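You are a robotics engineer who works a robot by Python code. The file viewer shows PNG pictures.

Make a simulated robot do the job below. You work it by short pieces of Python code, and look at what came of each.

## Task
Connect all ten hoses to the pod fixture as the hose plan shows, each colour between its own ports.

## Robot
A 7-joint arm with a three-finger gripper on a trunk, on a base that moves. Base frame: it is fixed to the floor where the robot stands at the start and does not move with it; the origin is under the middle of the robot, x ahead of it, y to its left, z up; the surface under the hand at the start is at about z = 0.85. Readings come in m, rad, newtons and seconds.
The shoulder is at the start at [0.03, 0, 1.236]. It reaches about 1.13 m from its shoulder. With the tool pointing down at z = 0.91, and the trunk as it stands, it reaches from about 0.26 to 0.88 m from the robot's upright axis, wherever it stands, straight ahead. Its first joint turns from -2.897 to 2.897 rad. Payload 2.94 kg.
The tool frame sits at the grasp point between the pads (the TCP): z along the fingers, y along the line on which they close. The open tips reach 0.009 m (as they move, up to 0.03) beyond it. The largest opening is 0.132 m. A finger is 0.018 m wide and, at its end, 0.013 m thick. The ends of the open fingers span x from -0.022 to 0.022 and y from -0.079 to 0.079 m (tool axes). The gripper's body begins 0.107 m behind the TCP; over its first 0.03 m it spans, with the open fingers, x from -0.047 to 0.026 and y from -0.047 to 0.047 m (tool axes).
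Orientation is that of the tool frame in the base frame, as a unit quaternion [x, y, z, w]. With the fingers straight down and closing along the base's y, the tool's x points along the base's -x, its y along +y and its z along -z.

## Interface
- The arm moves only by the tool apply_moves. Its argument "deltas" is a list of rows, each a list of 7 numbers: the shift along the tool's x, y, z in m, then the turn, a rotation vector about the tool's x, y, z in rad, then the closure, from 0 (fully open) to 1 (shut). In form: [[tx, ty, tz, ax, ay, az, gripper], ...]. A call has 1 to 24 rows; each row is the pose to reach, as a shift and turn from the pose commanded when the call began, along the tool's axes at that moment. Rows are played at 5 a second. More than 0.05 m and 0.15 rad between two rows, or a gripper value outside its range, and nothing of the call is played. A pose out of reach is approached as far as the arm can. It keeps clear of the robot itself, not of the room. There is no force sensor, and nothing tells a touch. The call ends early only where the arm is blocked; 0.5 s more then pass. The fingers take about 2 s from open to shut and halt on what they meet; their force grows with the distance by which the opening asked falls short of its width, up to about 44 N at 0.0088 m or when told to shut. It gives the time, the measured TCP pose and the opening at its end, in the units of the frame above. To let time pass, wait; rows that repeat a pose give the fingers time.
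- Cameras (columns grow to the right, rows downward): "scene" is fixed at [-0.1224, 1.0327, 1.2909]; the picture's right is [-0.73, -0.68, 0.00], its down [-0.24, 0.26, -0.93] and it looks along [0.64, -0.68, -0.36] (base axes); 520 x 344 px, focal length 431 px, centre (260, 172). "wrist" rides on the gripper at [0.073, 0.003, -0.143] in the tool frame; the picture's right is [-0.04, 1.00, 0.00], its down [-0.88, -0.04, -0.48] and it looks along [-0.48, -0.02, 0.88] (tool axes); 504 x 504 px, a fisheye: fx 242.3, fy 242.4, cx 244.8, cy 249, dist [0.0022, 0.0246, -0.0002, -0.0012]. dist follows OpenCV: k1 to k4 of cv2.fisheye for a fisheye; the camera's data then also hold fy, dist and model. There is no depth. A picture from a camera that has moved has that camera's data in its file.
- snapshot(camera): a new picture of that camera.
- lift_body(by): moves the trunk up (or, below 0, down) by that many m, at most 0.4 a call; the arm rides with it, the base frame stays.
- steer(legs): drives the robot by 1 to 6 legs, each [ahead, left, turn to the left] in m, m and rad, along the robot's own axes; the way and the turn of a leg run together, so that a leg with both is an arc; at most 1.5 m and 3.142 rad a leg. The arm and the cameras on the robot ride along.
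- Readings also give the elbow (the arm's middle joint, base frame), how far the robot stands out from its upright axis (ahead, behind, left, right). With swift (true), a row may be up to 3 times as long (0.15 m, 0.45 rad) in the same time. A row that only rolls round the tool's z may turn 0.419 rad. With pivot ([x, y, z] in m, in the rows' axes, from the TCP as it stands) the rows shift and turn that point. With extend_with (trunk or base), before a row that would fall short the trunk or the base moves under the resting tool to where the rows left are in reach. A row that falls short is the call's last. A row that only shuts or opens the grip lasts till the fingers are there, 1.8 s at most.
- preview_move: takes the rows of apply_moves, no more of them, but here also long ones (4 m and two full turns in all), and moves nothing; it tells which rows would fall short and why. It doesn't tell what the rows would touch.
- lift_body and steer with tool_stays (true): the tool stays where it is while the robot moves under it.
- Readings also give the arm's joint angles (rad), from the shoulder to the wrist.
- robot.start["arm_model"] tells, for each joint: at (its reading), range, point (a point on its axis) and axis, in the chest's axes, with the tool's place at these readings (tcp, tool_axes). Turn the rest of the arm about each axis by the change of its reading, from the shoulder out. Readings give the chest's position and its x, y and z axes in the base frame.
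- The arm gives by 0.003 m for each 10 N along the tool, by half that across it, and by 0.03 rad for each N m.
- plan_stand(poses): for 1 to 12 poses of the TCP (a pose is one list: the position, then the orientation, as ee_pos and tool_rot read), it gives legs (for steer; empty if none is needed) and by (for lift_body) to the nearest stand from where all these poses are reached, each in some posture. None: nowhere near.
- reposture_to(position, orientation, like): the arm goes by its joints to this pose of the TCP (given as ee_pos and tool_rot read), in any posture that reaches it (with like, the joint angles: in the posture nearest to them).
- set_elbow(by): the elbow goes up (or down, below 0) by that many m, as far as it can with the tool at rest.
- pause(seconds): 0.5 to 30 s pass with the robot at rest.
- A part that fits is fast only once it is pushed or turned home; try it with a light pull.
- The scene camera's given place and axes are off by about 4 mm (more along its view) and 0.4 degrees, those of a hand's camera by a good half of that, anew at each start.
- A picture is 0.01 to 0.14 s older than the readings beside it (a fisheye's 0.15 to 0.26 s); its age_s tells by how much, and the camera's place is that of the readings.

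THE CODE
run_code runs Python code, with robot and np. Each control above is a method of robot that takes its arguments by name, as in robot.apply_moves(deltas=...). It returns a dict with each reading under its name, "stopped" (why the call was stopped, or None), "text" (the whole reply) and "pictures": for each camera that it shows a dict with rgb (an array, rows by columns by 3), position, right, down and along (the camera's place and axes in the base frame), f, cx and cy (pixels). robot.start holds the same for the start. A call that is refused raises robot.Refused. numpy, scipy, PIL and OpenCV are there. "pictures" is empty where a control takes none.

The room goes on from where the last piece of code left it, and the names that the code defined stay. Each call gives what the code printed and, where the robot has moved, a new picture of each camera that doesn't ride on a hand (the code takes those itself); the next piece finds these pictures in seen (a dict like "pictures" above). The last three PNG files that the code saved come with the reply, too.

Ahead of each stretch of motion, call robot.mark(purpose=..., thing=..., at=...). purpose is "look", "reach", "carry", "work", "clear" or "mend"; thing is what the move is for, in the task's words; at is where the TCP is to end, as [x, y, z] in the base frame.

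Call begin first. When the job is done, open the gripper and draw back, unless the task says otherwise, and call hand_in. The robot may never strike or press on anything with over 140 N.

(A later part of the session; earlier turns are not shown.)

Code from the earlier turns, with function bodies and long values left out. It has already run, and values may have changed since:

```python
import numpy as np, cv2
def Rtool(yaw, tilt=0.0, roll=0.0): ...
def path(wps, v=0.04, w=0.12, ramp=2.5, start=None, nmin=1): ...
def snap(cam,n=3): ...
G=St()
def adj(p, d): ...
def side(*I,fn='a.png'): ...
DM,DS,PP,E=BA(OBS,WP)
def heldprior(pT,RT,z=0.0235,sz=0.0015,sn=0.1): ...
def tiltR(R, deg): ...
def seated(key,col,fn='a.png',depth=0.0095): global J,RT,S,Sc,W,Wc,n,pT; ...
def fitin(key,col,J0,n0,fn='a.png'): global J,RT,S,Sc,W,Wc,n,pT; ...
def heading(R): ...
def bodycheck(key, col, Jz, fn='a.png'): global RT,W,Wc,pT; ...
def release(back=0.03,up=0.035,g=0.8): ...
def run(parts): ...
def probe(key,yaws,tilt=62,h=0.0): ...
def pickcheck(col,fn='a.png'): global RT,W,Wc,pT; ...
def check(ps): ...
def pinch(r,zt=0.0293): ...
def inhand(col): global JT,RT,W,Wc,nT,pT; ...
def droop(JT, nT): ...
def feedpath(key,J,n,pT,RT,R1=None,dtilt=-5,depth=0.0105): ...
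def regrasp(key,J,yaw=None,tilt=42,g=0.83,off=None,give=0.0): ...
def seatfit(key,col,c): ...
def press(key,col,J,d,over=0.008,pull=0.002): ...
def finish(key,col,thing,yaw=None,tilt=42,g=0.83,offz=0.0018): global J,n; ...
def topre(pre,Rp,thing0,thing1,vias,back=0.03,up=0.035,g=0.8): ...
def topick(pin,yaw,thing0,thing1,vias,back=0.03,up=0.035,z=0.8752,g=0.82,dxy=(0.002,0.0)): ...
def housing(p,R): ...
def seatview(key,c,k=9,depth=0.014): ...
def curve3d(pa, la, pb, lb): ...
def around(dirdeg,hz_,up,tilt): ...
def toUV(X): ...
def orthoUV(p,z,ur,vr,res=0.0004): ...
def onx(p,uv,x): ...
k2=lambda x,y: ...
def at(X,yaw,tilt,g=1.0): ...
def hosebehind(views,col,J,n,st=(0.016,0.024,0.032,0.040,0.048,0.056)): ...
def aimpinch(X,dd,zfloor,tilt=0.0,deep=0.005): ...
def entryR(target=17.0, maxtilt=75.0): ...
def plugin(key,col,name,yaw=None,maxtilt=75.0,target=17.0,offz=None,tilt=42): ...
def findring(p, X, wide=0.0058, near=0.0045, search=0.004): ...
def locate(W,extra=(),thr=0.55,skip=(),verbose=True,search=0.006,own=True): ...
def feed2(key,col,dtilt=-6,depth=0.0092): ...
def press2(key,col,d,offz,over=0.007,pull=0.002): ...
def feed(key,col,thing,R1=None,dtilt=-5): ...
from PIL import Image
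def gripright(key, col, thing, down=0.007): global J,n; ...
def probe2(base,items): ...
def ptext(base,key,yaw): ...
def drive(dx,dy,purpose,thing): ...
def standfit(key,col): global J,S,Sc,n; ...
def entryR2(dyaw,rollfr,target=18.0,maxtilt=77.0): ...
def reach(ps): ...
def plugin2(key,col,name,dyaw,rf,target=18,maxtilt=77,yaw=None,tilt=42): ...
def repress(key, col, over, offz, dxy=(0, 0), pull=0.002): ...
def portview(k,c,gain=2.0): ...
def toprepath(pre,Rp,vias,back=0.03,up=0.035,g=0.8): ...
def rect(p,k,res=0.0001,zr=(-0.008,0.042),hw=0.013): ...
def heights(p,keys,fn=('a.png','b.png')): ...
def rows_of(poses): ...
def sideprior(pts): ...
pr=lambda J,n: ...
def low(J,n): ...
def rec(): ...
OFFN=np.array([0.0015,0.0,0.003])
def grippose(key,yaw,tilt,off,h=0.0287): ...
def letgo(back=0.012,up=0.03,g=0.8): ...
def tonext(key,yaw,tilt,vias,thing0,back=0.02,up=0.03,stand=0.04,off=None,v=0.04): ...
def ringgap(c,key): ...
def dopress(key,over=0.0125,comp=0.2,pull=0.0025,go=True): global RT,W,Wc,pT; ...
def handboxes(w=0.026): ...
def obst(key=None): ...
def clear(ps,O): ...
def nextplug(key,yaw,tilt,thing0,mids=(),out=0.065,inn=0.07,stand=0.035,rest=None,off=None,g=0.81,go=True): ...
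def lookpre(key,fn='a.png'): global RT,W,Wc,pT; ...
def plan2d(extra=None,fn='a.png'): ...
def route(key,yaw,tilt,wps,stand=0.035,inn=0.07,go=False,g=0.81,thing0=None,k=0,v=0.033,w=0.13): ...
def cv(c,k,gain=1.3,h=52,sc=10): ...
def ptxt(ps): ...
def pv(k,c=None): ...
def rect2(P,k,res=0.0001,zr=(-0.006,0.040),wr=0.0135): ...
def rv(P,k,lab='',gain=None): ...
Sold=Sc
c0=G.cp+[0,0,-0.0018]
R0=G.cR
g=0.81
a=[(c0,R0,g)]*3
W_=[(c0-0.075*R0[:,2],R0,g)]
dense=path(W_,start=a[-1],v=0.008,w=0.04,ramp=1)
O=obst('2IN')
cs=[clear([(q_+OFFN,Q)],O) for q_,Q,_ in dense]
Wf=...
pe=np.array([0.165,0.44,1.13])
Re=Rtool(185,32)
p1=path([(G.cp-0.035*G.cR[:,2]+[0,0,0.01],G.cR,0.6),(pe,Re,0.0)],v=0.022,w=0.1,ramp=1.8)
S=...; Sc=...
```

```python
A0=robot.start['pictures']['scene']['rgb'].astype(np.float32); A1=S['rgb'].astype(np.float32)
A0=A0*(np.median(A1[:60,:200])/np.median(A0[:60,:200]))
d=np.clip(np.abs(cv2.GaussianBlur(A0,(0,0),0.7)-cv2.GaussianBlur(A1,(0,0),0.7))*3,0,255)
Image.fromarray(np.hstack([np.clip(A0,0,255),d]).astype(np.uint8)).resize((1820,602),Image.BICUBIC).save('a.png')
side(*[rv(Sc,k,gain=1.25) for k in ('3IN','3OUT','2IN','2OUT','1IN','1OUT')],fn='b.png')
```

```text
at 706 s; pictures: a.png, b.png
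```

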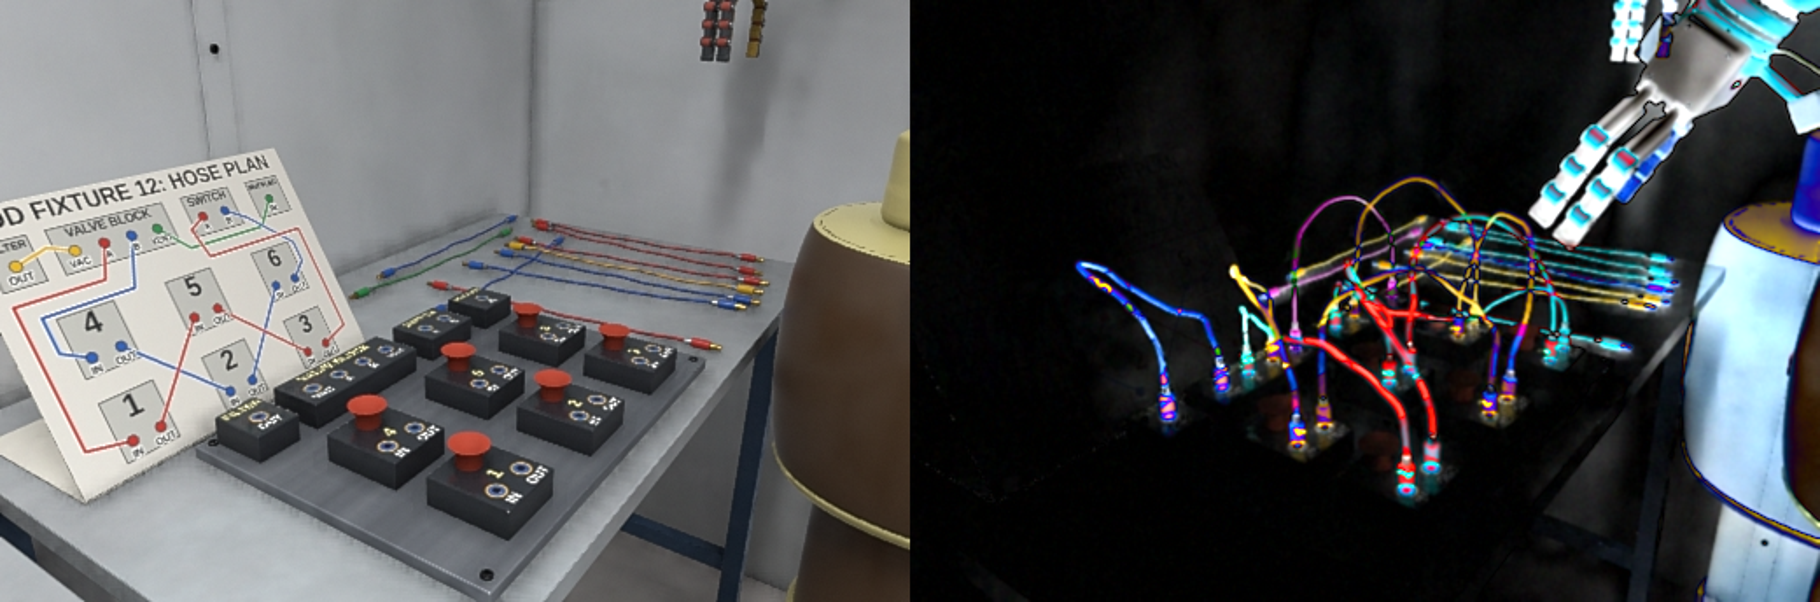

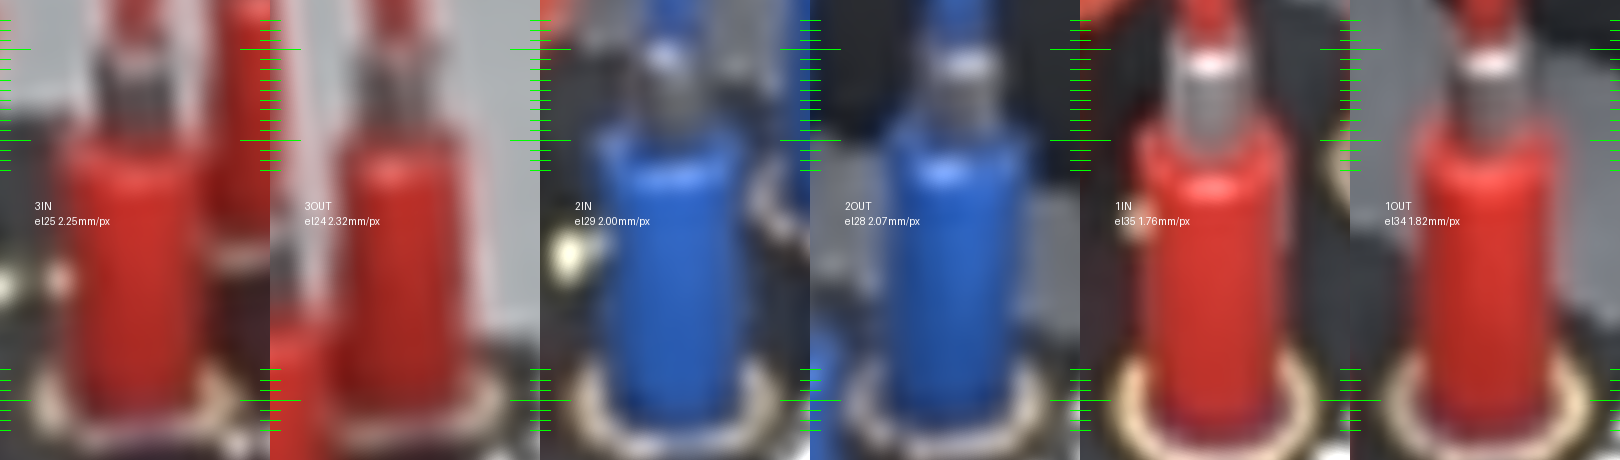

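Request:
hand_in()

```text
Handed in.
```

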